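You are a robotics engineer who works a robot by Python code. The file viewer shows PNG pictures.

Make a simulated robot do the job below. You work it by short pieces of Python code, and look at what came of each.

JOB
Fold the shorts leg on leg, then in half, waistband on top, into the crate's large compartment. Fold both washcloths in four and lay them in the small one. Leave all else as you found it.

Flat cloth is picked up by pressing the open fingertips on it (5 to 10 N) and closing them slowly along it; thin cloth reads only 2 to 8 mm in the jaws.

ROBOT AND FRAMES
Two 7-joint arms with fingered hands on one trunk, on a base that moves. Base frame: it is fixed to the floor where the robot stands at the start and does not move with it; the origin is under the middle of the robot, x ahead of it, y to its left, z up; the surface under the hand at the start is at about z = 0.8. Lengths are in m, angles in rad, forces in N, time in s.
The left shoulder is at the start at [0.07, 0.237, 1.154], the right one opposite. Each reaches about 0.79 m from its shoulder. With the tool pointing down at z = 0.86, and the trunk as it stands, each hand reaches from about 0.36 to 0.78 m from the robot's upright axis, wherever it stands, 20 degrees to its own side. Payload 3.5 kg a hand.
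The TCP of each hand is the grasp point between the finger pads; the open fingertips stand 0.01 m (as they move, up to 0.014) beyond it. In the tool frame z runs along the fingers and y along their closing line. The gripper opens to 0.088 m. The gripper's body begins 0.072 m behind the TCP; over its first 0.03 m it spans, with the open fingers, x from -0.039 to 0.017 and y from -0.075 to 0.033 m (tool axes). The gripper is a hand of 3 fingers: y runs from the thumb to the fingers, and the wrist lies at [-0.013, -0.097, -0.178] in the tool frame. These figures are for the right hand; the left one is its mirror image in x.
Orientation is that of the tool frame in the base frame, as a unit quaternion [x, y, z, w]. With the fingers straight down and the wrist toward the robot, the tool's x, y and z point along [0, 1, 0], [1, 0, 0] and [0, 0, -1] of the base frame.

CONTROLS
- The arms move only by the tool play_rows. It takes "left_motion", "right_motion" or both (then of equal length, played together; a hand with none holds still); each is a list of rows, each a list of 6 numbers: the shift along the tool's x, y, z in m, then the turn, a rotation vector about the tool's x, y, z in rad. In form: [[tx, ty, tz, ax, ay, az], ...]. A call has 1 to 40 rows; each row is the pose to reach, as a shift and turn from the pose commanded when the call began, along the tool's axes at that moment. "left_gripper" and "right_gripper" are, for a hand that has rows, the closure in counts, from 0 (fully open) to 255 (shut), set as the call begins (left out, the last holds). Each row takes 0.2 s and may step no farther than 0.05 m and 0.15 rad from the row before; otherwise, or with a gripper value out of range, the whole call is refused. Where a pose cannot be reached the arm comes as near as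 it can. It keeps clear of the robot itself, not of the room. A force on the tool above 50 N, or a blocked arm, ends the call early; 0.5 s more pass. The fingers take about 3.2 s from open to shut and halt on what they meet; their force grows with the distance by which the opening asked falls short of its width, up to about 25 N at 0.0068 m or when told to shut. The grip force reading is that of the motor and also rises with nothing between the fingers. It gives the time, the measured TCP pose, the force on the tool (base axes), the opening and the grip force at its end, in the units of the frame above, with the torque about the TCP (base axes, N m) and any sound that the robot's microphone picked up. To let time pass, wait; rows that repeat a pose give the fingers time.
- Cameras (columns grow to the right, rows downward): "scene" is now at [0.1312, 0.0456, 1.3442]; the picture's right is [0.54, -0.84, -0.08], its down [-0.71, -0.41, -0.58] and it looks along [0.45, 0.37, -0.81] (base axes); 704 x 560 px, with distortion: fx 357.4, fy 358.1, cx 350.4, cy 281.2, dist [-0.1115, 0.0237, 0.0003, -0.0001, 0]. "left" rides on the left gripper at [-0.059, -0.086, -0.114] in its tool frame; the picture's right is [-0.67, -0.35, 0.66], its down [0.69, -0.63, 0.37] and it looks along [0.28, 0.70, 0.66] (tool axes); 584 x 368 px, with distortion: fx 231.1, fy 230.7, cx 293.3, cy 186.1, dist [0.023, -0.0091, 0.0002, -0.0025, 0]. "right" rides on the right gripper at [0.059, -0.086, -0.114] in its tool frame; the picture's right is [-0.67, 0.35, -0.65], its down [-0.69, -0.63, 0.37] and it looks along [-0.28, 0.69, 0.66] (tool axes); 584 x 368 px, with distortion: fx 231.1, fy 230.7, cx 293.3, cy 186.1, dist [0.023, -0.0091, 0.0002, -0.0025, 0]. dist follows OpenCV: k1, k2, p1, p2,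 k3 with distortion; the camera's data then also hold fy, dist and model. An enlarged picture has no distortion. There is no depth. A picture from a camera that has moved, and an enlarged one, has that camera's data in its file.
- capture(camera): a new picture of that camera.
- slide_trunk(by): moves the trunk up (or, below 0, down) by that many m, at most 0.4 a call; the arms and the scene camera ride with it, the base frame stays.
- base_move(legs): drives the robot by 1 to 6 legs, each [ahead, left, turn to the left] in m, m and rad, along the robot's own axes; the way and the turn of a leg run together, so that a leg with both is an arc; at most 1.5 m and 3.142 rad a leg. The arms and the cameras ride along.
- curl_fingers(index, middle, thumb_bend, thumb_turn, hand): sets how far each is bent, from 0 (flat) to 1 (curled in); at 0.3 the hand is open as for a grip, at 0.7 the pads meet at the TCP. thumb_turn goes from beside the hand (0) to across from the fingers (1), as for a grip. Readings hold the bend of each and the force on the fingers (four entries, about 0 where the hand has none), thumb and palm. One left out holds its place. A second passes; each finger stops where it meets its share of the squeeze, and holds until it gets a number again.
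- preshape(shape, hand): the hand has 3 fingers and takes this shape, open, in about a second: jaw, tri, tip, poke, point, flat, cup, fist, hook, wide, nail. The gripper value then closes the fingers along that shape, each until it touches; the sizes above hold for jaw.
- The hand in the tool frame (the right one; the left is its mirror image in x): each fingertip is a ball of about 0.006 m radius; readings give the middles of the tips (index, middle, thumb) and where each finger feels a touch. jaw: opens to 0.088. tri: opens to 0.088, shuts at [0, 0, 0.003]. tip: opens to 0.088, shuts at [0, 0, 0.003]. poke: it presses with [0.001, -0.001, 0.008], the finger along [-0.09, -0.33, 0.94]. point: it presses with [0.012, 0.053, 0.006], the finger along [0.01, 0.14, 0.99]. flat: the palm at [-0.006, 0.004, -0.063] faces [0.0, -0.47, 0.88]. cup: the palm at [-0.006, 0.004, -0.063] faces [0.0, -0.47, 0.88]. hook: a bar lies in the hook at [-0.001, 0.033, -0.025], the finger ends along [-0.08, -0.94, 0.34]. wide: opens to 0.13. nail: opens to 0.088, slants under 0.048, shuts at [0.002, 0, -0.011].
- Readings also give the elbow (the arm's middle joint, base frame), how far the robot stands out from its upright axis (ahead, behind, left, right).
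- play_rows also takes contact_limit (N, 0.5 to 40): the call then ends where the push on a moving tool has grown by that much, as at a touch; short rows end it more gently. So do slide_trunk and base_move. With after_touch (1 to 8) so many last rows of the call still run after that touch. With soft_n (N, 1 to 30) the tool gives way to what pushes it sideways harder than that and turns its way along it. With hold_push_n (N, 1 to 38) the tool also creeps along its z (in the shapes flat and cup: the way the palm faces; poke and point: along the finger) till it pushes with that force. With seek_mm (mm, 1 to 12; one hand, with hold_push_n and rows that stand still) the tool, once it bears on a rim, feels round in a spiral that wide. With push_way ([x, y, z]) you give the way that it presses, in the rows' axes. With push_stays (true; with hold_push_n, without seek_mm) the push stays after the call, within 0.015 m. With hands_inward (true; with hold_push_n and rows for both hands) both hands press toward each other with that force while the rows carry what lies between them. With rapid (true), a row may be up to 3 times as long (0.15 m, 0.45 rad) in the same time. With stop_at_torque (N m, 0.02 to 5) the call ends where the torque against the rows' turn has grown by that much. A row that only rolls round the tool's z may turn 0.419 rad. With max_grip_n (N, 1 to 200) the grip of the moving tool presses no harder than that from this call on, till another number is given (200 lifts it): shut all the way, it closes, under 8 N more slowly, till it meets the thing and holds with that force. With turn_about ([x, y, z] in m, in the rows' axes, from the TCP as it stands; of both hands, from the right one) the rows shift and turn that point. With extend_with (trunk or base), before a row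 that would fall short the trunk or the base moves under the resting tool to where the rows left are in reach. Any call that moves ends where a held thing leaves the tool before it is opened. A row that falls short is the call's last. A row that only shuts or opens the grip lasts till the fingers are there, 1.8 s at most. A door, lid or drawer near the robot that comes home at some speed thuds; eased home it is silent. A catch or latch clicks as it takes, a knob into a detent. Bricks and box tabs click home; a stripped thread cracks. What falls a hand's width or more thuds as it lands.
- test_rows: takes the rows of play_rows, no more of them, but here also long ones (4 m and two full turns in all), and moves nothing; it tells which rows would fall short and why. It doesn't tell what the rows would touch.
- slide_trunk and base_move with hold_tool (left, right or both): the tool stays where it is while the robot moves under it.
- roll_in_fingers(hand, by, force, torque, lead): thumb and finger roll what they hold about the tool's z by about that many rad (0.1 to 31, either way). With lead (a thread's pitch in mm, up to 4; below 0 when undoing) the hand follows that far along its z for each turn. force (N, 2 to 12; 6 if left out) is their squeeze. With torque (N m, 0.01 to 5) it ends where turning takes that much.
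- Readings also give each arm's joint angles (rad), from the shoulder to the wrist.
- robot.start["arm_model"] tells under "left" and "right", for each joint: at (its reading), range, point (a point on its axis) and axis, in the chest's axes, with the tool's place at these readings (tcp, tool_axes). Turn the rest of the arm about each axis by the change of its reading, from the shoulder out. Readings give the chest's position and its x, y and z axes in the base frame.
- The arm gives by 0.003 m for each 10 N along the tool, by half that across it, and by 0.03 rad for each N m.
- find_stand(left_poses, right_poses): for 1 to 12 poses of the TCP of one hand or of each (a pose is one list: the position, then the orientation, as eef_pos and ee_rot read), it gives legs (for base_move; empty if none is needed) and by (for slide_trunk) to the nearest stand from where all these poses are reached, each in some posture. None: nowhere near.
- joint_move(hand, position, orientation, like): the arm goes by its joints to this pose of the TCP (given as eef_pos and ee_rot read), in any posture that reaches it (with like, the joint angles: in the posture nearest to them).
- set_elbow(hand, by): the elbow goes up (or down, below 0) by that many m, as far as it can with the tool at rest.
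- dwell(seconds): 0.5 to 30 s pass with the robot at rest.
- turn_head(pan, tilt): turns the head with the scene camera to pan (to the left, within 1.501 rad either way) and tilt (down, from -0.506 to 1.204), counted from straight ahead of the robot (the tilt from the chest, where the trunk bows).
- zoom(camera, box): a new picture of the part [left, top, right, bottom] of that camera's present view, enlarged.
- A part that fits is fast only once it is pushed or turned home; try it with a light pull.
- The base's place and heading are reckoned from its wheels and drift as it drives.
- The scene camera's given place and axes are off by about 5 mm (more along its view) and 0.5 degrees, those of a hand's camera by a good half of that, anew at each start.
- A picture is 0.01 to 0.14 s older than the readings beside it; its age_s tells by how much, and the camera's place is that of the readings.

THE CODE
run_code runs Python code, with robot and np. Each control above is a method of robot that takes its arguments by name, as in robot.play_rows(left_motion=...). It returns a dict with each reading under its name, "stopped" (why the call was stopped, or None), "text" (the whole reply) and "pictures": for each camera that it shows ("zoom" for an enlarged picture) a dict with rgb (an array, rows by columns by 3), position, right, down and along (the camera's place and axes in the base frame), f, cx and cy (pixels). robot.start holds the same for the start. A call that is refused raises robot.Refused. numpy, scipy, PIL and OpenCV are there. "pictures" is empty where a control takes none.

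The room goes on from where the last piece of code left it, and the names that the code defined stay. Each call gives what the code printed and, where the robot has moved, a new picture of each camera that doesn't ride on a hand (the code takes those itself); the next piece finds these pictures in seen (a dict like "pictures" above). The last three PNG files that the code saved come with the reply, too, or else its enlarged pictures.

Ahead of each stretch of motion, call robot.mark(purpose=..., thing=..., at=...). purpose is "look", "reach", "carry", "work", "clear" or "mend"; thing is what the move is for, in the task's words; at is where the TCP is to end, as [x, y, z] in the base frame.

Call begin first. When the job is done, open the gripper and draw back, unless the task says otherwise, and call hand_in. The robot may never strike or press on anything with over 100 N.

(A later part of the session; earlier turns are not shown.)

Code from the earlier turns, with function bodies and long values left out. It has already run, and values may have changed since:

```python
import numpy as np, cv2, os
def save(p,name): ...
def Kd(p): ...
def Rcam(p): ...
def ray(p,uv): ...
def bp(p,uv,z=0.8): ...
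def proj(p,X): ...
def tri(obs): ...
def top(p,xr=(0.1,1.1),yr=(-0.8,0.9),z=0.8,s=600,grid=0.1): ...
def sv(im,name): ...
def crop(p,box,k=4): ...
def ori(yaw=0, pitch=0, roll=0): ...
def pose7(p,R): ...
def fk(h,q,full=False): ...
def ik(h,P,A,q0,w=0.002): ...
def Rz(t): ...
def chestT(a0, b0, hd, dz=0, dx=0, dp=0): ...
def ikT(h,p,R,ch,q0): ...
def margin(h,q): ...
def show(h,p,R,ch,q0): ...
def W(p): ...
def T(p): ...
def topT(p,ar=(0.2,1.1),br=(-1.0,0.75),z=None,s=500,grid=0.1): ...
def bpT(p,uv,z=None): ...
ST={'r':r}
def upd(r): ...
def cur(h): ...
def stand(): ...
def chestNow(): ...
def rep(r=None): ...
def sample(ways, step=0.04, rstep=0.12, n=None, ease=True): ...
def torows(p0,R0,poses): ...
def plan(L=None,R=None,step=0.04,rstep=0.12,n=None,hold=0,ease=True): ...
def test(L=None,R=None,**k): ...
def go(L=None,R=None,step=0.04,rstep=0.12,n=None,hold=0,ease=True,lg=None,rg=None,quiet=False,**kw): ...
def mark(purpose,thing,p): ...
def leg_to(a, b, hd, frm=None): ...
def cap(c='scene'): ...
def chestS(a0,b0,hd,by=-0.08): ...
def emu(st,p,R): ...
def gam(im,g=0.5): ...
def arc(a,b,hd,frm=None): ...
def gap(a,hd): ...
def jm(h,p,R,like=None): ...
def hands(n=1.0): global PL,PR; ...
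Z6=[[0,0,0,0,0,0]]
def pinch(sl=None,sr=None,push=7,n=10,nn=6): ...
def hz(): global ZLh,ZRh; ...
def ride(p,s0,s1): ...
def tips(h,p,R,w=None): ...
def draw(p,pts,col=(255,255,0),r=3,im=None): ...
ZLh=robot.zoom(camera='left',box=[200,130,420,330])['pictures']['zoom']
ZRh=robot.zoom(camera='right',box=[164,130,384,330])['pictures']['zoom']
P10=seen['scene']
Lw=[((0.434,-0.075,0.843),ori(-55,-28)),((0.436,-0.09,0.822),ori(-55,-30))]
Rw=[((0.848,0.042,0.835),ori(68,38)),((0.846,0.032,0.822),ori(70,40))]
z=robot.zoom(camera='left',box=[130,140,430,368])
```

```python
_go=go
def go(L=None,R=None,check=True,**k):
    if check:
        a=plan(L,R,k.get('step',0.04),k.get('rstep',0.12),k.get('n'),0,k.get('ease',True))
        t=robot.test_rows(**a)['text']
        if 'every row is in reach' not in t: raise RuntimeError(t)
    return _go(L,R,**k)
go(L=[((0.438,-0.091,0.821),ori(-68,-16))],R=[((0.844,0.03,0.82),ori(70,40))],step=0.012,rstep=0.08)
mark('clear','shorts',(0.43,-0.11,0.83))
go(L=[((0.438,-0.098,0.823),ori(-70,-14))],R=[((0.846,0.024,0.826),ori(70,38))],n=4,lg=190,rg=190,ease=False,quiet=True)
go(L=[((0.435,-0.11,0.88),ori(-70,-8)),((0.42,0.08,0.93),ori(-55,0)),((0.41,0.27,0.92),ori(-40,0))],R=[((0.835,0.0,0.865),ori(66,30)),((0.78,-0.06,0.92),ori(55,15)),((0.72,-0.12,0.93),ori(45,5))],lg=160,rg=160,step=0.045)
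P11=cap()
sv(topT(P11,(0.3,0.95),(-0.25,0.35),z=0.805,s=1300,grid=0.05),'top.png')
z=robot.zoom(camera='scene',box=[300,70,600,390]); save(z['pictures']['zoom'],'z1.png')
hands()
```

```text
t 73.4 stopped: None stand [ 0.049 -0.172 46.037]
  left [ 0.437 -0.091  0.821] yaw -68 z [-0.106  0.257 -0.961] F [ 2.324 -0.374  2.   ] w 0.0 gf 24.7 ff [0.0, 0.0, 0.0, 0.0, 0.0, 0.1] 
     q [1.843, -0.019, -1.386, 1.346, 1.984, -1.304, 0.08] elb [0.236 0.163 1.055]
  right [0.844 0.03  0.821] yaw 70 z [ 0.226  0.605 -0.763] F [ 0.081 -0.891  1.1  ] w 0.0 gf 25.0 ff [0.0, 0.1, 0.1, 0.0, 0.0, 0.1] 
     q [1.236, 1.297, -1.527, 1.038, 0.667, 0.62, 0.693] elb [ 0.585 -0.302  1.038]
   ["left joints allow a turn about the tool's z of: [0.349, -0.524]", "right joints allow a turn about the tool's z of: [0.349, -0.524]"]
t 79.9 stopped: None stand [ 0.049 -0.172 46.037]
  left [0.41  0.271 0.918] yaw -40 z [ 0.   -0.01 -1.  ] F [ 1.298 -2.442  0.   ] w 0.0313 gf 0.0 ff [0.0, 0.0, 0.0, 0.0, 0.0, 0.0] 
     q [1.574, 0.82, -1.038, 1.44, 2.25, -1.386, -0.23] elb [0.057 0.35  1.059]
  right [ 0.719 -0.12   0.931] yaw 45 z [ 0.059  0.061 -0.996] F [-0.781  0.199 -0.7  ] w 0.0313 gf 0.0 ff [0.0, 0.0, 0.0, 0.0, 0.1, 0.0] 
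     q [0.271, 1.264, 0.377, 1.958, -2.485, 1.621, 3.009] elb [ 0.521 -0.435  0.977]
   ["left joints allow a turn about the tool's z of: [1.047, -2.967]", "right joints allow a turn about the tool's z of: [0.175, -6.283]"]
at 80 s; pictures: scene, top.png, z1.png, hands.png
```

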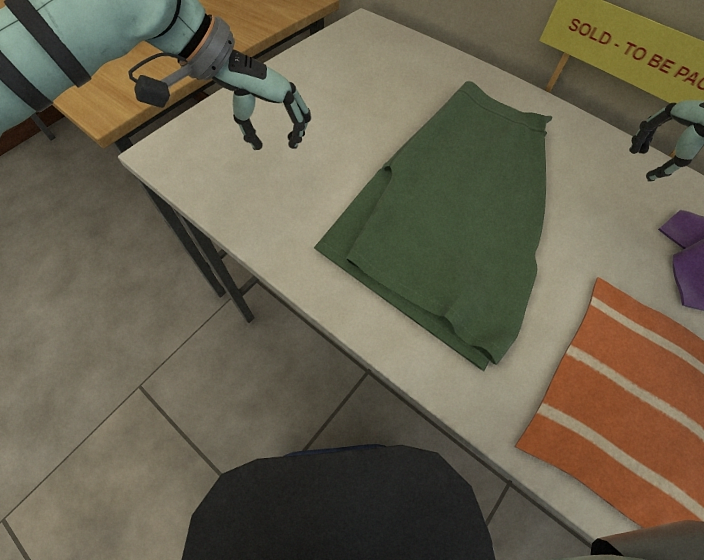

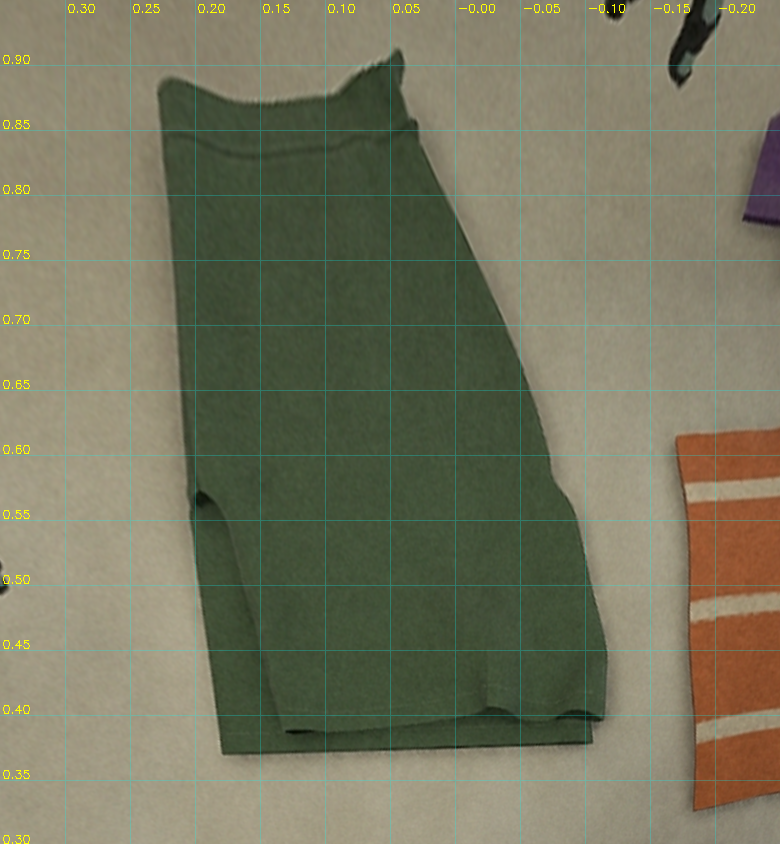

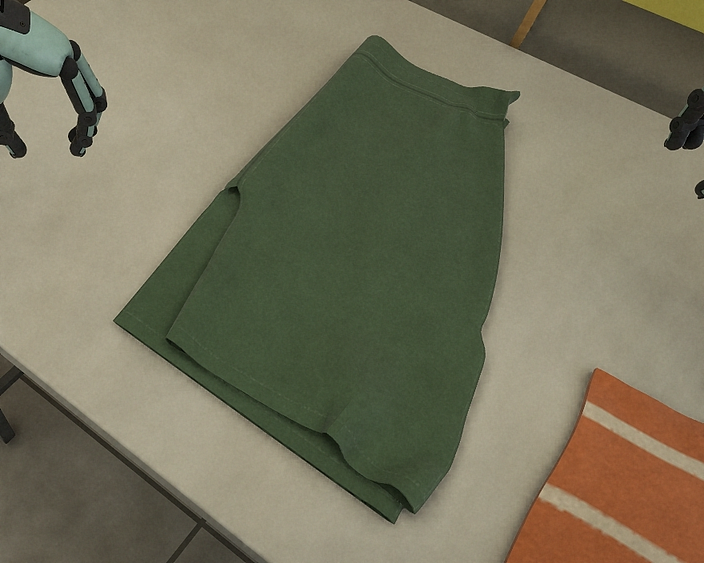

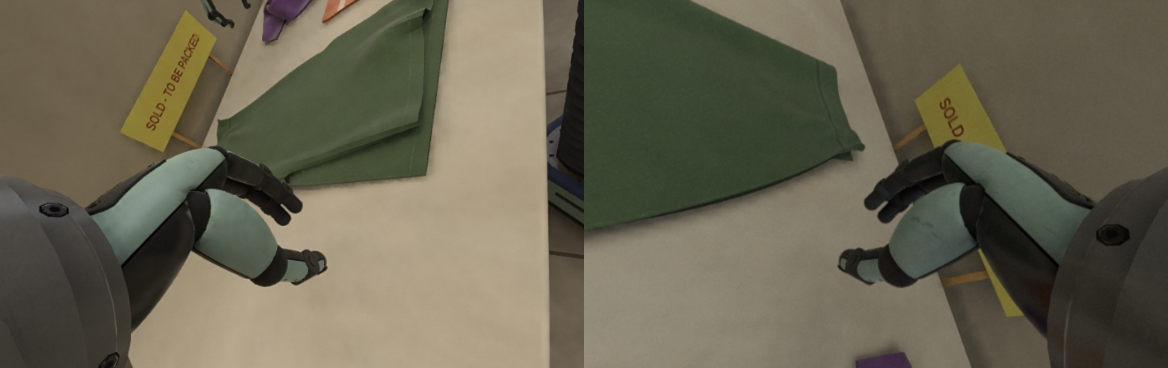

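```python
S3=(0.045,-0.02,6)
mark('reach','shorts',(0.62,-0.04,0.85))
r=upd(robot.base_move(legs=[arc(*S3)]));rep()
P12=cap()
mark('look','way to the crate',cur('right')[0])
upd(robot.turn_head(pan=-1.35,tilt=0.55))
P13=cap()
sv(topT(P12,(0.25,1.0),(-0.6,0.4),z=0.803,s=900,grid=0.05),'top.png')
sv(np.hstack([topT(P13,(-0.9,1.1),(-1.6,0.0),z=zz,s=330) for zz in (0.0,0.75)]),'top2.png')
```

```text
t 82.0 stopped: None stand [ 0.037 -0.016  5.815]
  left [0.603 0.085 0.918] yaw -81 z [-0.007 -0.007 -1.   ] F [-0.932 -2.105  0.8  ] w 0.0313 gf 0.1 ff [0.0, 0.0, 0.0, 0.0, 0.1, 0.1] 
     q [1.576, 0.82, -1.04, 1.442, 2.25, -1.388, -0.229] elb [0.384 0.374 1.06 ]
  right [ 0.586 -0.412  0.931] yaw 5 z [ 0.083  0.009 -0.997] F [-0.332 -0.299  0.3  ] w 0.0313 gf 0.1 ff [0.0, 0.0, 0.1, 0.1, 0.0, 0.1] 
     q [0.269, 1.264, 0.38, 1.96, -2.484, 1.621, 3.009] elb [ 0.23  -0.526  0.977]
at 84 s; pictures: scene, top.png, top2.png
```

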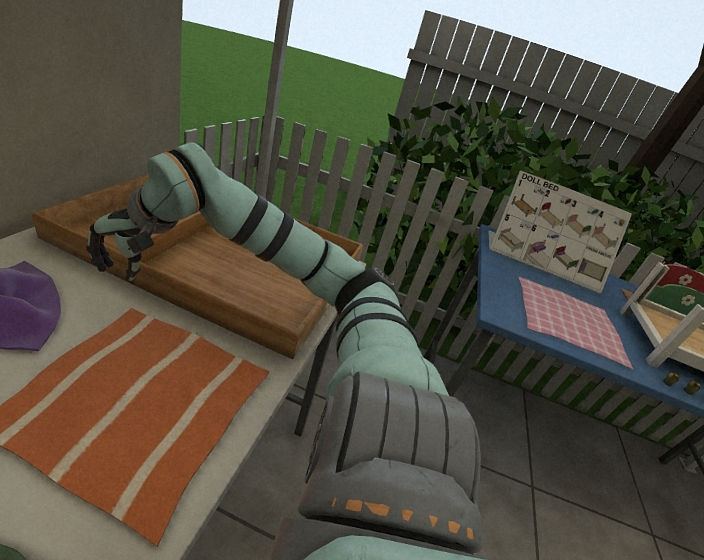

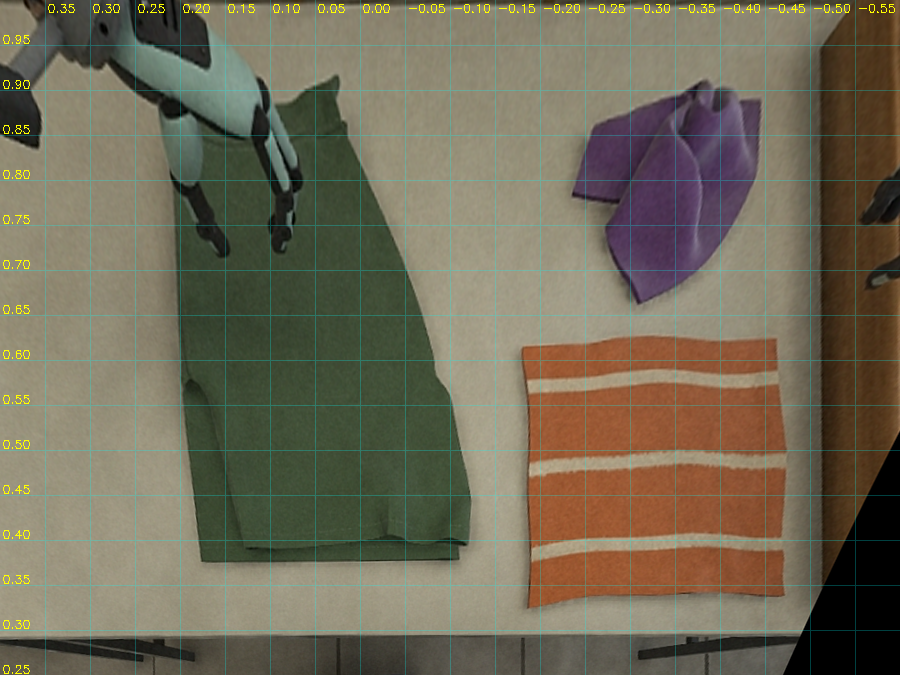

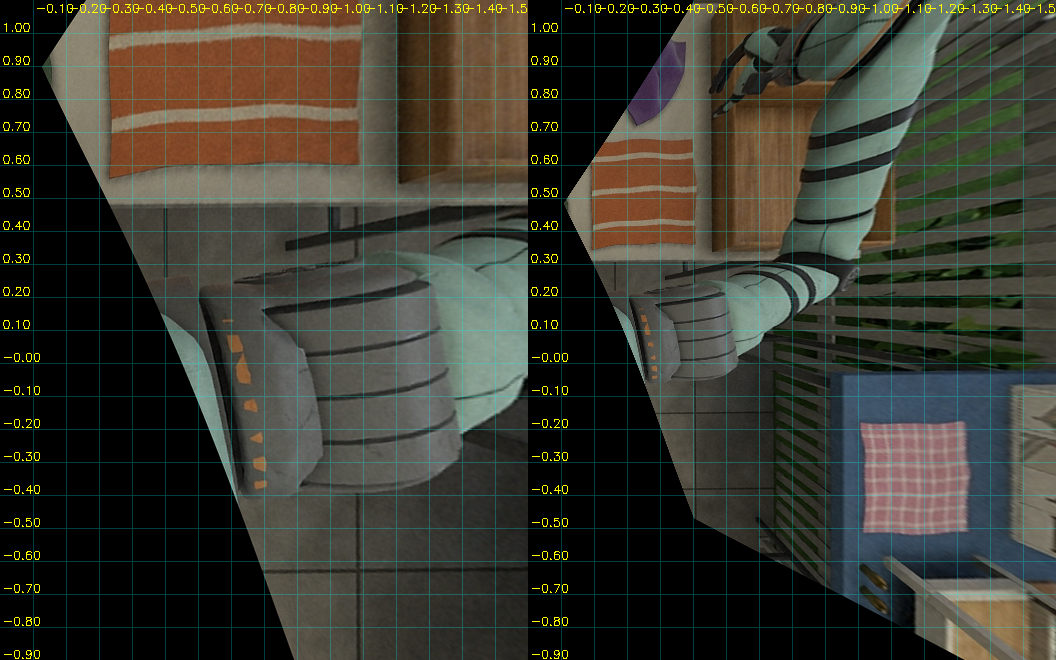

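```python
z=robot.zoom(camera='scene',box=[470,160,704,390]); save(z['pictures']['zoom'],'z1.png')
def simjm(h,q1):
    c,C=chestNow();q0=np.array(ST['r'][h+'_joint angles'])
    for s in np.linspace(0,1,9):
        p,A,pts=fk(h,q0+(q1-q0)*s,True);print(round(s,2),C@p+c,'z',C@A[:,2],'wr',C@pts[5]+c,'elb',C@pts[3]+c)
pR=np.array([0.62,-0.09,0.90]);oR=ori(0)
for q0 in ([1.8,1.0,-1.7,1.8,-2.2,1.1,-1.6],[1.4,1.2,-1.3,1.7,1.2,-1.1,1.3]):
    q=show('right',pR,oR,chestNow(),q0); show('right',(0.62,-0.045,0.81),oR,chestNow(),q)
    show('right',(0.62,-0.045,1.17),oR,chestNow(),q)
    ch=chestS(0.05,-0.47,-22);show('right',(0.62,-0.80,1.1),oR,ch,q);show('right',(0.42,-0.80,0.83),ori(0,20),ch,q)
    simjm('right',q)
q=ST['r']['left_joint angles']
q=show('left',(0.62,0.185,0.81),oR,chestNow(),[1.3,1.1,-0.9,1.8,1.8,-1.2,1.5]);show('left',(0.62,0.185,1.17),oR,chestNow(),q);show('left',(0.62,-0.57,1.1),oR,ch,q);show('left',(0.42,-0.57,0.83),ori(0,20),ch,q)
```

```text
right [ 0.62 -0.09  0.9 ] err 0.000 0.00 m 0.49 q [ 2.09  1.03 -1.85  1.94 -2.37  1.27 -1.86] elb [ 0.43 -0.35  1.19] wr [ 0.52 -0.1   1.08]
right [ 0.62  -0.045  0.81 ] err 0.000 0.00 m 0.31 q [ 1.92  0.8  -1.87  1.81 -2.55  1.26 -1.67] elb [ 0.46 -0.3   1.13] wr [ 0.52 -0.06  0.99]
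right [ 0.62  -0.045  1.17 ] err 0.000 0.00 m 0.45 q [ 2.52  0.93 -1.67  1.46 -1.95  1.7  -2.53] elb [ 0.38 -0.3   1.29] wr [ 0.52 -0.06  1.35]
right [ 0.62 -0.8   1.1 ] err 0.002 0.02 m 0.03 q [ 2.34  0.92 -1.77  1.3  -1.59  1.18 -2.97] elb [ 0.25 -0.9   1.25] wr [ 0.52 -0.81  1.28]
right [ 0.42 -0.8   0.83] err 0.011 0.12 m 0.03 q [ 0.48  1.11 -0.41  2.38 -2.83  1.14 -2.73] elb [ 0.04 -1.    0.92] wr [ 0.28 -0.84  0.97]
0.0 [ 0.584 -0.415  0.934] z [ 0.088  0.009 -0.996] wr [ 0.473 -0.437  1.103] elb [ 0.231 -0.528  0.976]
0.12 [ 0.611 -0.362  0.916] z [ 0.237 -0.29  -0.927] wr [ 0.505 -0.383  1.087] elb [ 0.274 -0.511  0.972]
0.25 [ 0.641 -0.301  0.913] z [ 0.571 -0.377 -0.729] wr [ 0.527 -0.324  1.08 ] elb [ 0.317 -0.491  0.978]
0.38 [ 0.665 -0.23   0.921] z [ 0.866 -0.155 -0.476] wr [ 0.539 -0.263  1.077] elb [ 0.356 -0.468  0.995]
0.5 [ 0.672 -0.154  0.93 ] z [ 0.912  0.274 -0.305] wr [ 0.542 -0.206  1.076] elb [ 0.388 -0.443  1.021]
0.62 [ 0.659 -0.088  0.93 ] z [ 0.672  0.659 -0.336] wr [ 0.537 -0.159  1.076] elb [ 0.414 -0.418  1.055]
0.75 [ 0.637 -0.051  0.919] z [ 0.304  0.762 -0.573] wr [ 0.53  -0.125  1.074] elb [ 0.429 -0.393  1.096]
0.88 [ 0.62  -0.052  0.903] z [ 0.035  0.501 -0.865] wr [ 0.524 -0.106  1.074] elb [ 0.435 -0.37   1.141]
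1.0 [ 0.62 -0.09  0.9 ] z [ 0.  0. -1.] wr [ 0.523 -0.103  1.078] elb [ 0.429 -0.35   1.188]
right [ 0.62 -0.09  0.9 ] err 0.000 0.00 m 0.57 q [ 1.73  1.04 -1.38  1.94  1.49 -1.61  1.96] elb [ 0.44 -0.37  1.11] wr [ 0.52 -0.1   1.08]
right [ 0.62  -0.045  0.81 ] err 0.000 0.00 m 0.70 q [ 1.6   0.83 -1.46  1.81  1.27 -1.56  2.06] elb [ 0.46 -0.33  1.06] wr [ 0.52 -0.06  0.99]
right [ 0.62  -0.045  1.17 ] err 0.000 0.00 m 0.70 q [ 2.27  0.91 -1.27  1.45  2.14 -2.01  1.8 ] elb [ 0.42 -0.3   1.25] wr [ 0.52 -0.06  1.35]
right [ 0.62 -0.8   1.1 ] err 0.000 0.00 m 0.95 q [ 1.94  0.84 -1.03  1.26  1.91 -1.68  0.99] elb [ 0.28 -0.92  1.16] wr [ 0.52 -0.81  1.28]
right [ 0.42 -0.8   0.83] err 0.000 0.00 m 0.04 q [ 1.28  1.41 -1.46  2.47  0.41 -1.11  1.88] elb [ 0.11 -1.03  1.07] wr [ 0.27 -0.81  0.96]
0.0 [ 0.584 -0.415  0.934] z [ 0.088  0.009 -0.996] wr [ 0.473 -0.437  1.103] elb [ 0.231 -0.528  0.976]
0.12 [ 0.604 -0.283  0.957] z [ 0.185  0.311 -0.932] wr [ 0.499 -0.395  1.089] elb [ 0.266 -0.514  0.971]
0.25 [ 0.601 -0.174  1.015] z [ 0.198  0.648 -0.735] wr [ 0.52  -0.348  1.082] elb [ 0.301 -0.498  0.973]
0.38 [ 0.602 -0.107  1.081] z [ 0.18   0.873 -0.454] wr [ 0.534 -0.298  1.079] elb [ 0.334 -0.48   0.981]
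0.5 [ 0.627 -0.069  1.121] z [ 0.231  0.942 -0.245] wr [ 0.541 -0.248  1.078] elb [ 0.365 -0.46   0.996]
0.62 [ 0.665 -0.043  1.108] z [ 0.345  0.903 -0.258] wr [ 0.541 -0.201  1.079] elb [ 0.392 -0.439  1.018]
0.75 [ 0.687 -0.027  1.045] z [ 0.394  0.763 -0.512] wr [ 0.537 -0.16   1.079] elb [ 0.413 -0.417  1.045]
0.88 [ 0.67  -0.04   0.961] z [ 0.27   0.464 -0.844] wr [ 0.53  -0.127  1.079] elb [ 0.429 -0.396  1.077]
1.0 [ 0.62 -0.09  0.9 ] z [ 0.  0. -1.] wr [ 0.523 -0.103  1.078] elb [ 0.438 -0.375  1.112]
left [0.62  0.185 0.81 ] err 0.000 0.00 m 0.73 q [ 1.31  0.94 -1.11  1.78  1.19 -1.41  1.51] elb [0.34 0.42 1.01] wr [0.52 0.2  0.99]
left [0.62  0.185 1.17 ] err 0.000 0.00 m 0.80 q [ 2.05  1.   -1.    1.42  2.06 -2.    1.44] elb [0.35 0.38 1.2 ] wr [0.52 0.2  1.35]
left [ 0.62 -0.57  1.1 ] err 0.000 0.00 m 0.74 q [ 2.21  1.   -1.38  1.69  2.12 -2.06  2.2 ] elb [ 0.5  -0.27  1.23] wr [ 0.52 -0.56  1.28]
left [ 0.42 -0.57  0.83] err 0.000 0.00 m 0.18 q [ 0.43 -0.04 -0.95  2.3   0.13 -2.68  1.94] elb [ 0.27 -0.35  0.77] wr [ 0.27 -0.56  0.96]
at 84 s; pictures: z1.png
```

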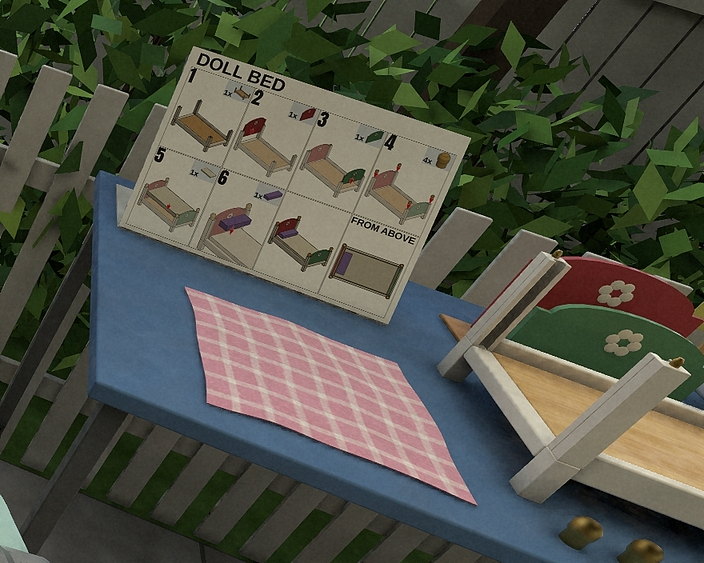

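```python
mark('reach','shorts',(0.627,-0.048,0.812))
upd(robot.turn_head(pan=-0.03,tilt=0.66))
o0=ori(0)
go(L=[((0.627,0.18,0.87),o0)],lg=105,quiet=True)
pR=np.array([0.627,-0.055,0.885])
q,e,er=ikT('right',pR,o0,chestNow(),[1.7,1.0,-1.4,1.9,1.4,-1.6,2.0])
jm('right',pR,o0,q)
go(L=[((0.627,0.178,0.845),o0)],R=[((0.627,-0.048,0.845),o0)],rg=105,step=0.015)
hands()
sv(np.hstack([topT(p,(0.45,0.95),(-0.2,0.3),z=0.803,s=1100,grid=0.05) for p in (PL,PR)]),'top.png')
```

```text
t 92.8 stopped: None stand [ 0.037 -0.016  5.815]
  left [0.627 0.182 0.87 ] yaw -0 z [ 0.004  0.005 -1.   ] F [ 0.023 -3.231  0.   ] w 0.0508 gf 0.1 ff [0.0, 0.1, 0.0, 0.1, 0.1, 0.1] 
     q [1.613, 1.031, -1.326, 1.812, 1.365, -1.365, 1.573] elb [0.353 0.42  1.084]
  right [ 0.626 -0.055  0.885] yaw -0 z [-0.001  0.002 -1.   ] F [-0.206  0.296 -0.8  ] w 0.0316 gf 0.1 ff [0.0, 0.0, 0.1, 0.1, 0.0, 0.0] 
     q [1.719, 0.932, -1.379, 1.874, 1.464, -1.644, 2.018] elb [ 0.451 -0.344  1.101]
t 94.9 stopped: None stand [ 0.037 -0.016  5.815]
  left [0.626 0.177 0.845] yaw -0 z [ 0.002 -0.003 -1.   ] F [-0.16  -3.697 -1.2  ] w 0.0508 gf 0.0 ff [0.0, 0.0, 0.0, 0.0, 0.1, 0.1] 
     q [1.564, 1.002, -1.335, 1.799, 1.295, -1.332, 1.592] elb [0.355 0.417 1.069]
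  right [ 0.627 -0.048  0.846] yaw 0 z [-0.002  0.003 -1.   ] F [-0.292 -0.745 -1.2  ] w 0.0522 gf 0.0 ff [0.0, 0.1, 0.1, 0.0, 0.1, 0.0] 
     q [1.651, 0.881, -1.408, 1.84, 1.356, -1.59, 2.023] elb [ 0.455 -0.336  1.077]
   ["left joints allow a turn about the tool's z of: [2.443, -1.222]", "right joints allow a turn about the tool's z of: [1.571, -2.967]"]
at 95 s; pictures: scene, hands.png, top.png
```

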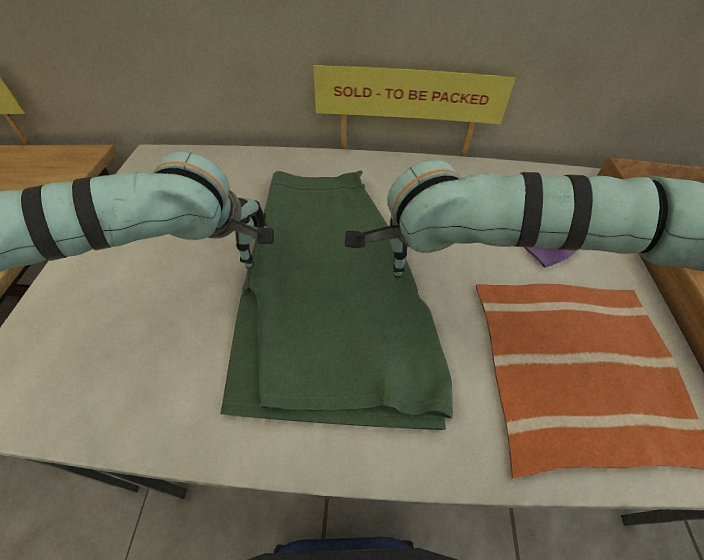

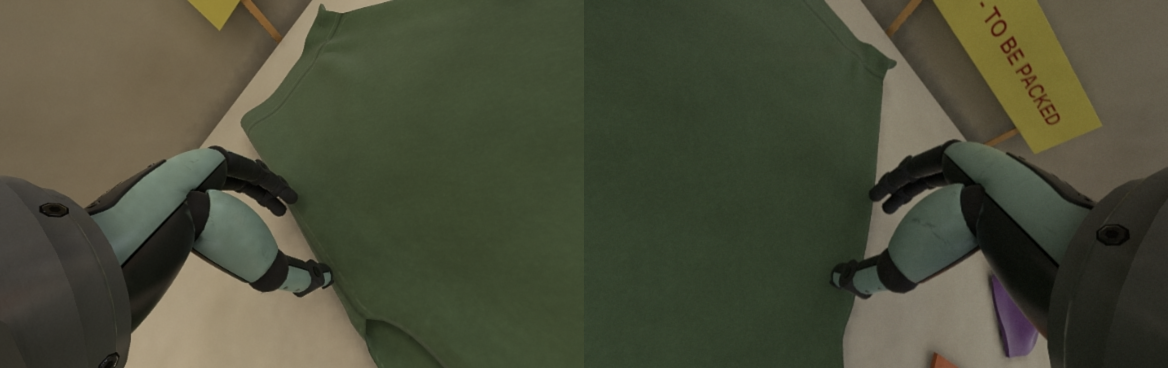

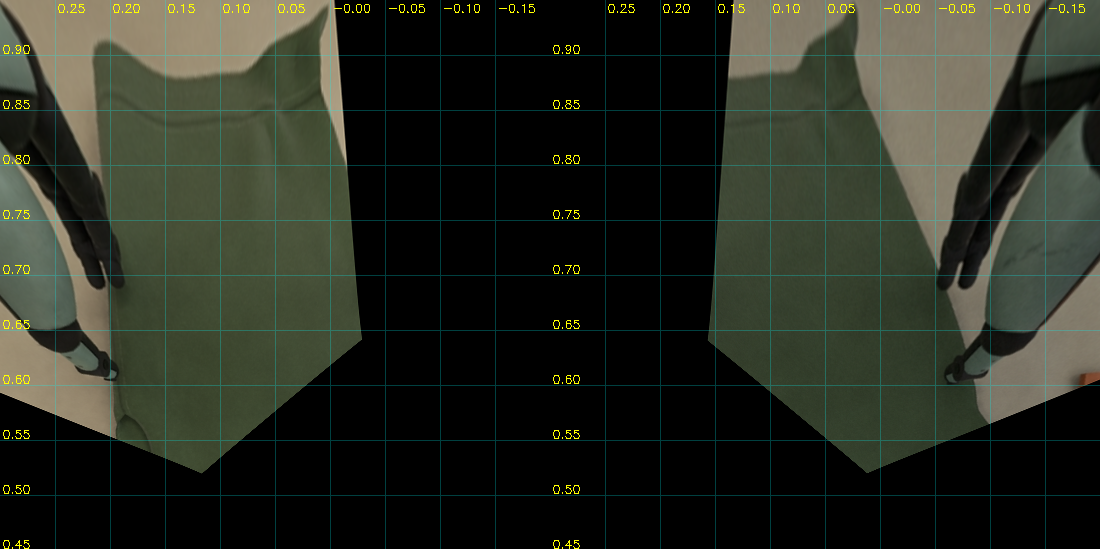

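```python
go(L=[((0.626,0.174,0.824),o0)],R=[((0.626,-0.036,0.824),o0)],step=0.012,quiet=True)
r=upd(robot.play_rows(left_motion=Z6*6,right_motion=Z6*6,hold_push_n=8));rep()
pinch(0.0,0.0,push=8,n=11)
hz();Zg=np.hstack([ZLh['rgb'],ZRh['rgb']])
mark('carry','shorts',(0.43,-0.80,0.83))
go(L=[((0.626,0.174,0.875),o0)],R=[((0.626,-0.036,0.875),o0)],step=0.014)
hz();sv(np.vstack([Zg,np.hstack([ZLh['rgb'],ZRh['rgb']])]),'hz.png');hands()
```

```text
t 97.9 stopped: None stand [ 0.037 -0.017  5.815]
  left [0.625 0.173 0.815] yaw -0 z [-0.003 -0.002 -1.   ] F [ 2.055 -4.35   7.5  ] w 0.0516 gf 0.1 ff [0.1, 0.0, 0.0, 0.0, 0.0, 0.0] 
     q [1.508, 0.962, -1.349, 1.766, 1.22, -1.293, 1.593] elb [0.357 0.412 1.05 ]
  right [ 0.626 -0.036  0.813] yaw -0 z [ 0.006 -0.005 -1.   ] F [-1.422 -1.161 10.1  ] w 0.0519 gf 0.0 ff [0.0, 0.0, 0.0, 0.0, 0.0, 0.0] 
     q [1.602, 0.805, -1.436, 1.782, 1.274, -1.58, 2.056] elb [ 0.459 -0.32   1.055]
   ["left joints allow a turn about the tool's z of: [2.269, -1.222]", "right joints allow a turn about the tool's z of: [0.873, -2.793]"]
t 103.0 stopped: None stand [ 0.037 -0.016  5.815]
  left [0.626 0.174 0.815] yaw -0 z [-0.005 -0.006 -1.   ] F [ 0.861 -3.559  6.3  ] w 0.0 gf 25.2 ff [0.0, 0.0, 0.0, 0.0, 0.1, 0.1] 
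     q [1.511, 0.962, -1.347, 1.766, 1.227, -1.299, 1.597] elb [0.357 0.412 1.051]
  right [ 0.627 -0.036  0.816] yaw -0 z [ 0.003 -0.005 -1.   ] F [-0.562  0.757  9.   ] w 0.0 gf 25.0 ff [0.0, 0.0, 0.1, 0.0, 0.1, 0.0] 
     q [1.606, 0.808, -1.431, 1.785, 1.283, -1.583, 2.054] elb [ 0.459 -0.32   1.056]
   ["left joints allow a turn about the tool's z of: [2.269, -1.222]", "right joints allow a turn about the tool's z of: [0.873, -2.793]"]
t 104.6 stopped: None stand [ 0.037 -0.016  5.815]
  left [0.626 0.174 0.872] yaw -0 z [ 0.002  0.004 -1.   ] F [-0.043 -4.494 -2.3  ] w 0.0 gf 25.4 ff [0.1, 0.0, 0.1, 0.0, 0.1, 0.0] 
     q [1.607, 1.012, -1.309, 1.81, 1.372, -1.391, 1.588] elb [0.355 0.416 1.082]
  right [ 0.626 -0.036  0.872] yaw -0 z [ 0.002  0.001 -1.   ] F [-1.417  0.77  -1.3  ] w 0.0 gf 25.8 ff [0.0, 0.0, 0.0, 0.0, 0.0, 0.1] 
     q [1.702, 0.864, -1.381, 1.833, 1.433, -1.656, 2.044] elb [ 0.457 -0.327  1.09 ]
   ["left joints allow a turn about the tool's z of: [2.443, -1.745]", "right joints allow a turn about the tool's z of: [1.396, -2.793]"]
at 105 s; pictures: scene, hz.png, hands.png
```

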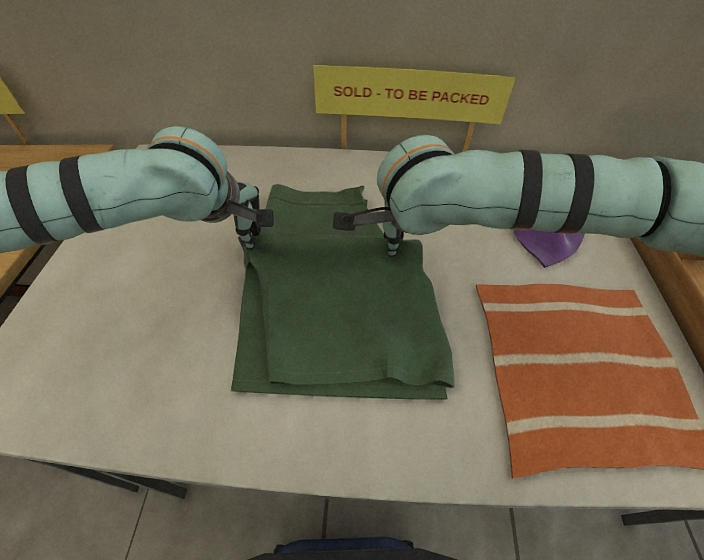

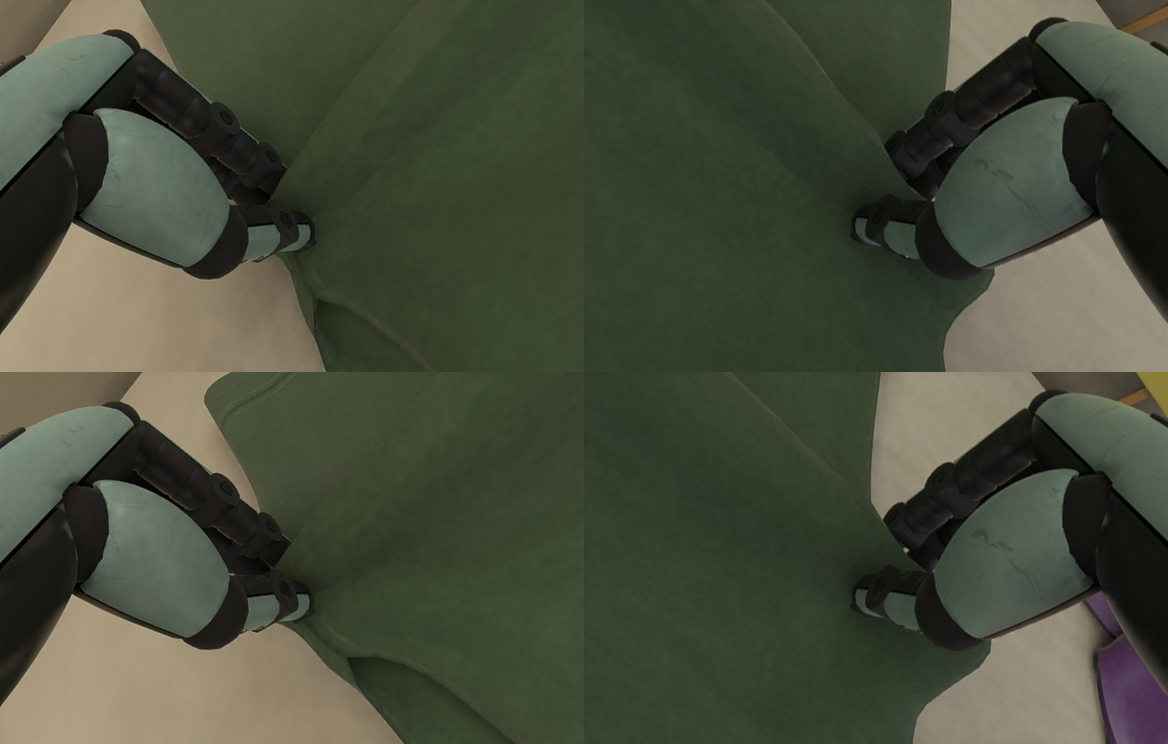

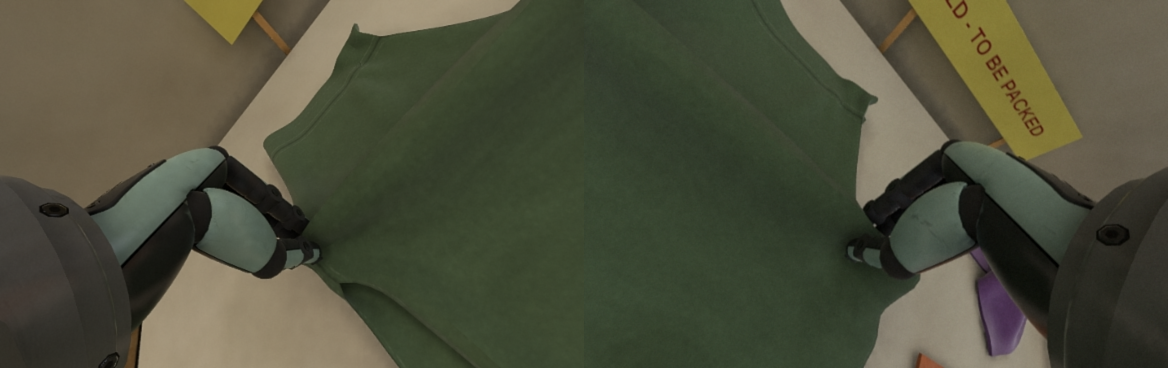

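```python
go(L=[((0.62,0.174,1.0),ori(0,4)),((0.60,0.174,1.125),ori(0,12))],R=[((0.62,-0.036,1.0),ori(0,4)),((0.60,-0.036,1.125),ori(0,12))],step=0.03)
hands()
z=robot.zoom(camera='scene',box=[190,30,510,330]); save(z['pictures']['zoom'],'z1.png')
```

```text
t 107.3 stopped: None stand [ 0.037 -0.016  5.815]
  left [0.6   0.173 1.125] yaw 0 z [ 0.202  0.001 -0.979] F [ 1.319 -2.665 -1.7  ] w 0.0 gf 25.1 ff [0.1, 0.0, 0.0, 0.0, 0.0, 0.0] 
     q [2.035, 1.169, -1.143, 1.848, 1.796, -1.7, 1.595] elb [0.32  0.419 1.199]
  right [ 0.6   -0.036  1.124] yaw 0 z [ 0.202  0.001 -0.979] F [-0.765  0.515 -2.   ] w 0.0 gf 25.9 ff [0.1, 0.0, 0.0, 0.1, 0.0, 0.1] 
     q [2.182, 0.991, -1.257, 1.841, 1.887, -1.955, 2.049] elb [ 0.418 -0.329  1.227]
   ["left joints allow a turn about the tool's z of: [1.92, -1.571]", "right joints allow a turn about the tool's z of: [1.222, -2.269]"]
at 109 s; pictures: scene, hands.png, z1.png
```

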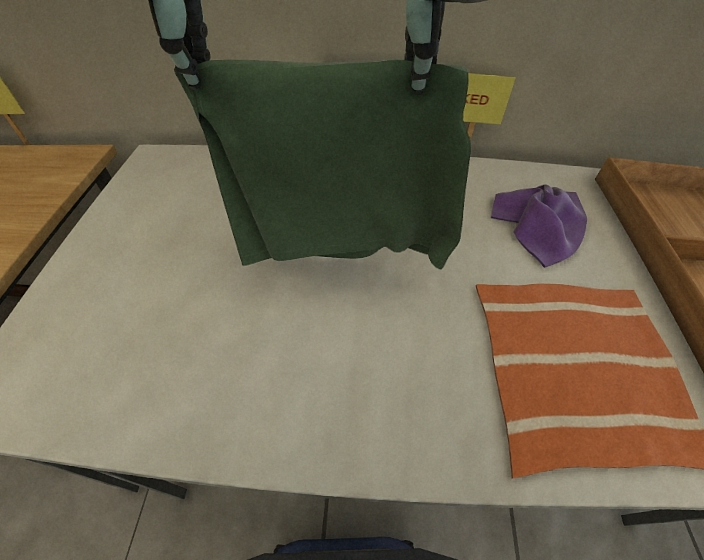

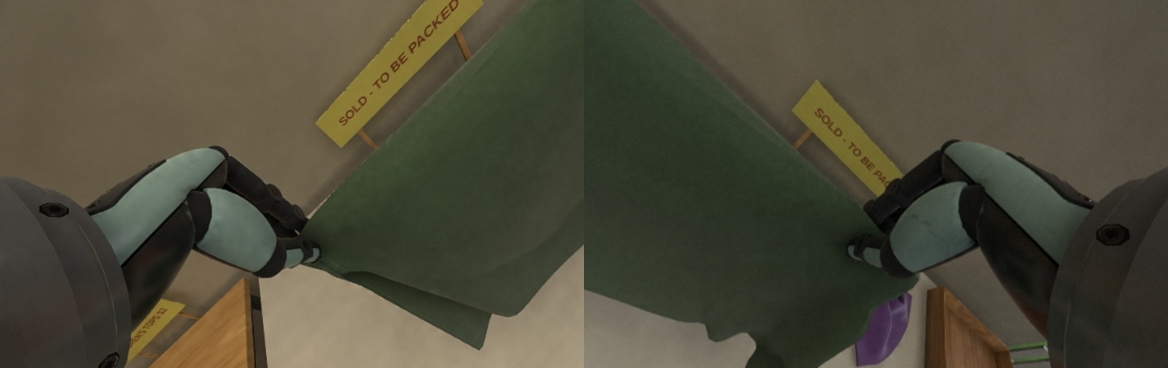

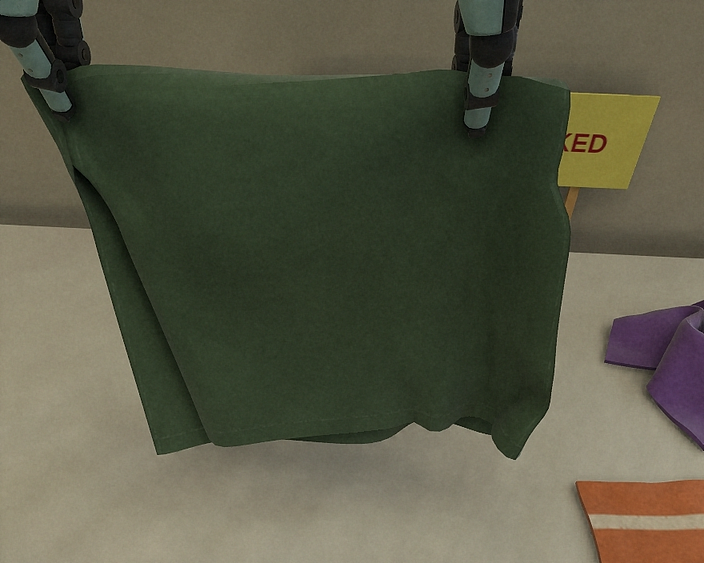

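```python
ZS4=z['pictures']['zoom'];P14=seen['scene']
ZL4=robot.zoom(camera='left',box=[400,230,584,368])['pictures']['zoom'];sv(gam(ZL4['rgb'],0.7),'z2.png')
ZS5=robot.zoom(camera='scene',box=[200,150,330,280])['pictures']['zoom'];sv(gam(ZS5['rgb'],0.7),'z3.png')
for o in [[(ZS4,(158,454)),(PL,(480,349))],[(ZS4,(216,445)),(PL,(512,316))]]:
    X,e=tri(o);print(T(X),np.round(e))
S4=(-0.02,-0.50,-12)
s0=stand()
for h in('left','right'): print(ride(cur(h)[0],s0,S4))
print(bpT(P13,[(293,358),(37,236)],0.798),bpT(P13,[(298,338),(33,213),(362,246)],0.86),bpT(P14,[(668,239),(610,159)],0.86))
```

```text
[0.556 0.174 0.877] [6. 4.]
[0.564 0.128 0.883] [6. 5.]
[ 0.574 -0.492  1.125]
[ 0.511 -0.691  1.124]
[[ 0.325 -0.517  0.798]
 [ 0.968 -0.514  0.798]] [[ 0.32  -0.507  0.86 ]
 [ 0.955 -0.511  0.86 ]
 [ 0.326 -0.89   0.86 ]] [[ 0.696 -0.523  0.86 ]
 [ 0.939 -0.513  0.86 ]]
at 111 s; pictures: z2.png, z3.png
```

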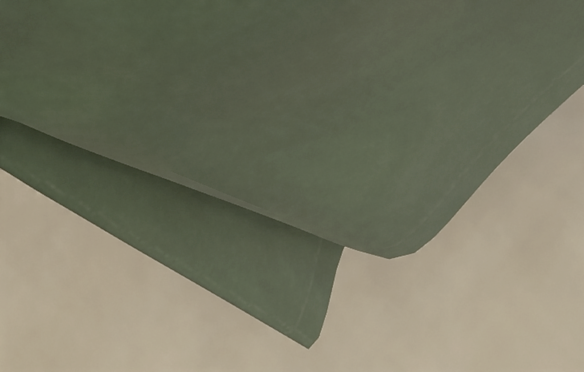

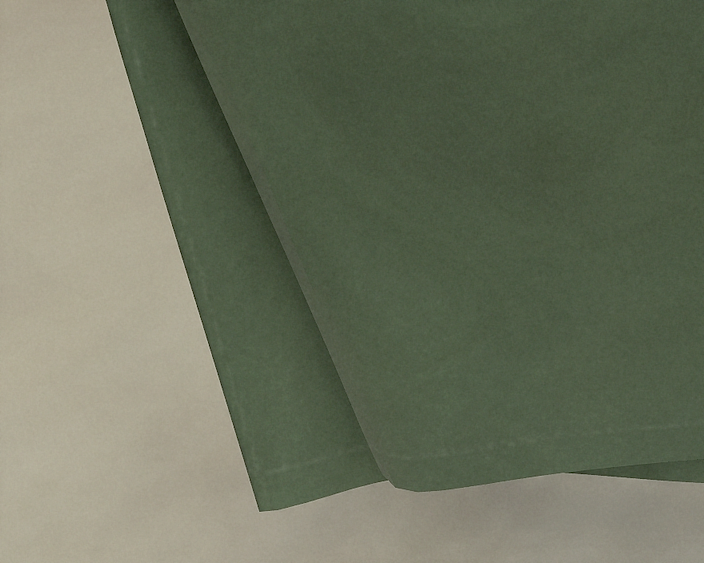

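```python
go(L=[((0.62,0.13,1.16),ori(8,12))],R=[((0.65,-0.078,1.16),ori(8,12))],step=0.02,quiet=True)
S4=(-0.02,-0.48,-12)
r=upd(robot.base_move(legs=[arc(*S4)]));rep();print(r['stands out'])
P15=cap();hands()
sv(np.hstack([topT(P15,(0.25,1.05),(-1.0,-0.4),z=zz,s=900,grid=0.05) for zz in (0.806,0.86)]),'top.png')
```

```text
t 116.3 stopped: None stand [ -0.018  -0.483 -13.379]
  left [ 0.577 -0.543  1.16 ] yaw -12 z [ 0.211 -0.042 -0.977] F [-0.237 -3.344  0.4  ] w 0.0 gf 24.8 ff [0.1, 0.1, 0.1, 0.1, 0.1, 0.0] 
     q [2.192, 0.97, -1.229, 1.646, 1.845, -1.855, 1.78] elb [ 0.397 -0.231  1.23 ]
  right [ 0.535 -0.748  1.161] yaw -12 z [ 0.209 -0.043 -0.977] F [-0.477  1.798 -2.   ] w 0.0 gf 24.8 ff [0.0, 0.0, 0.1, 0.0, 0.1, 0.0] 
     q [2.082, 1.07, -1.11, 1.672, 1.82, -1.815, 1.607] elb [ 0.222 -0.93   1.208]
[0.63, 0.26, 0.4, 0.45]
at 118 s; pictures: scene, hands.png, top.png
```

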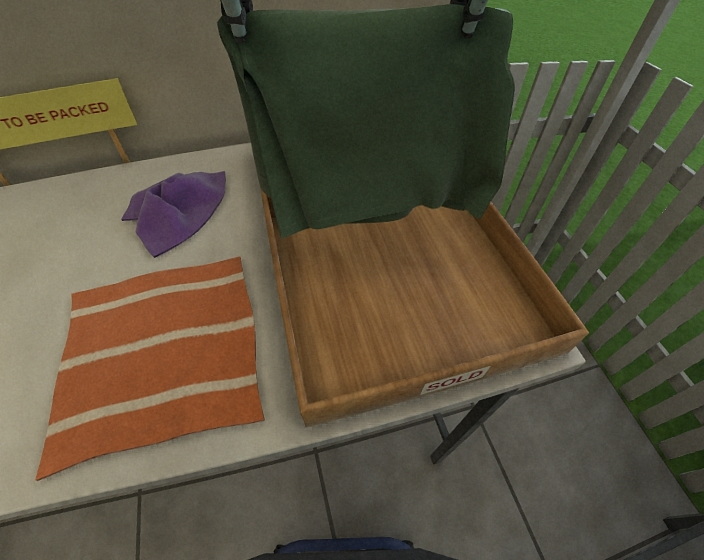

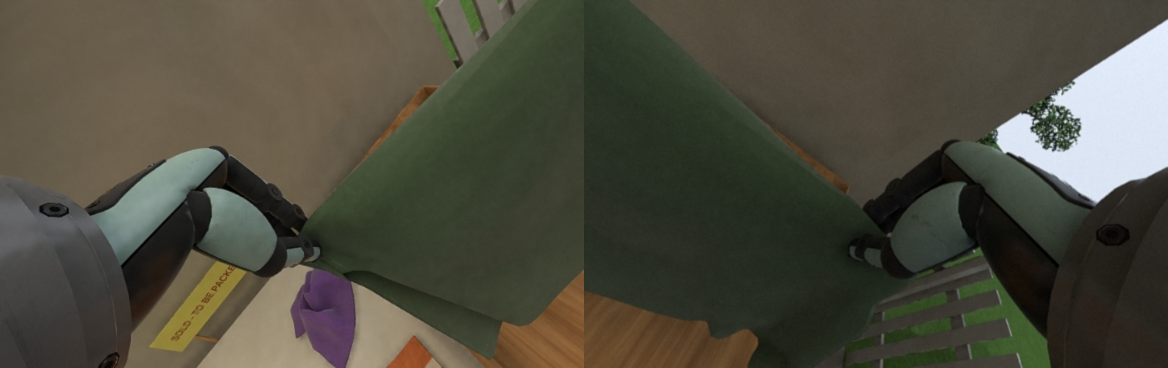

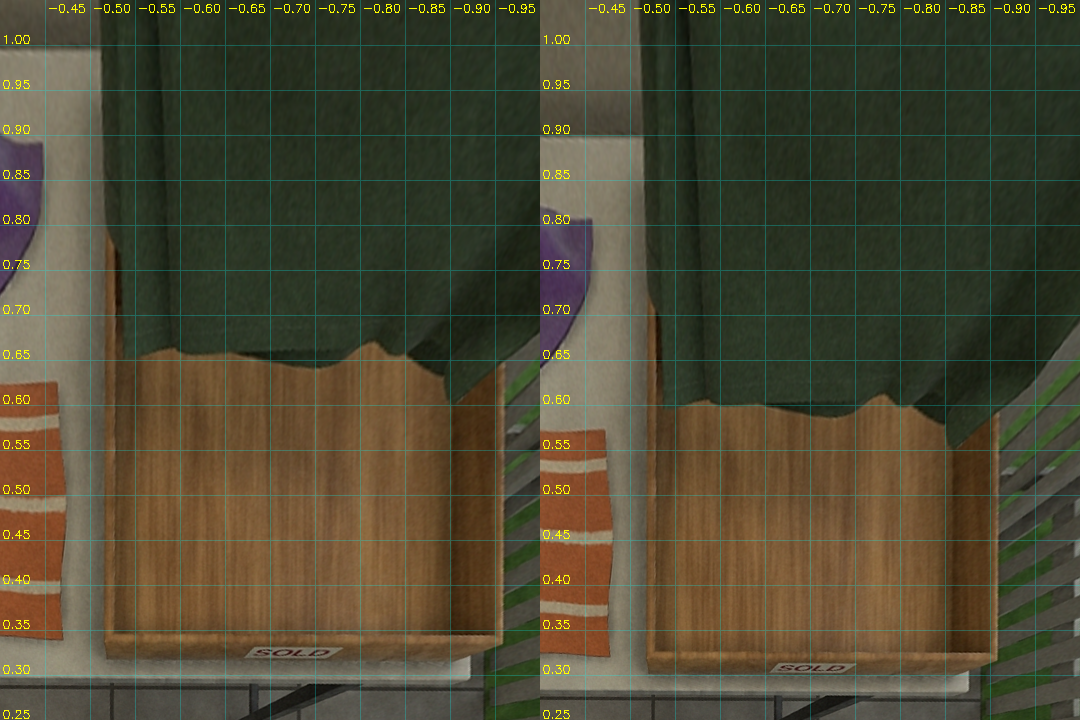

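```python
X,e=tri([(P15,(279,237)),(PL,(495,358))]);print(T(X),e)
bl,br=-0.583,-0.793
def both(path): return [((a,bl,z),ori(0,p)) for a,z,p in path],[((a,br,z),ori(0,p)) for a,z,p in path]
Lw,Rw=both([(0.605,1.14,12),(0.63,1.092,14),(0.685,1.072,16)])
go(L=Lw,R=Rw,step=0.02)
hands();P16=cap()
z=robot.zoom(camera='scene',box=[190,30,510,330]); save(z['pictures']['zoom'],'z1.png')
```

```text
[ 0.524 -0.539  0.93 ] [2.722396324505072, 3.813401505309941]
t 121.6 stopped: None stand [ -0.018  -0.483 -13.321]
  left [ 0.685 -0.582  1.072] yaw -0 z [ 0.275  0.001 -0.961] F [-0.589 -3.421 -1.   ] w 0.0 gf 24.9 ff [0.0, 0.0, 0.0, 0.0, 0.0, 0.0] 
     q [2.053, 0.695, -1.353, 1.257, 1.484, -1.672, 1.791] elb [ 0.423 -0.307  1.178]
  right [ 0.685 -0.792  1.072] yaw -0 z [ 0.278 -0.    -0.961] F [ 0.159  1.227 -2.5  ] w 0.0 gf 25.0 ff [0.0, 0.0, 0.0, 0.0, 0.1, 0.1] 
     q [1.806, 0.808, -0.984, 1.096, 1.471, -1.262, 0.841] elb [ 0.282 -0.896  1.126]
   ["left joints allow a turn about the tool's z of: [1.745, -0.873]", "right joints allow a turn about the tool's z of: [1.222, -0.698]"]
at 124 s; pictures: scene, hands.png, z1.png
```

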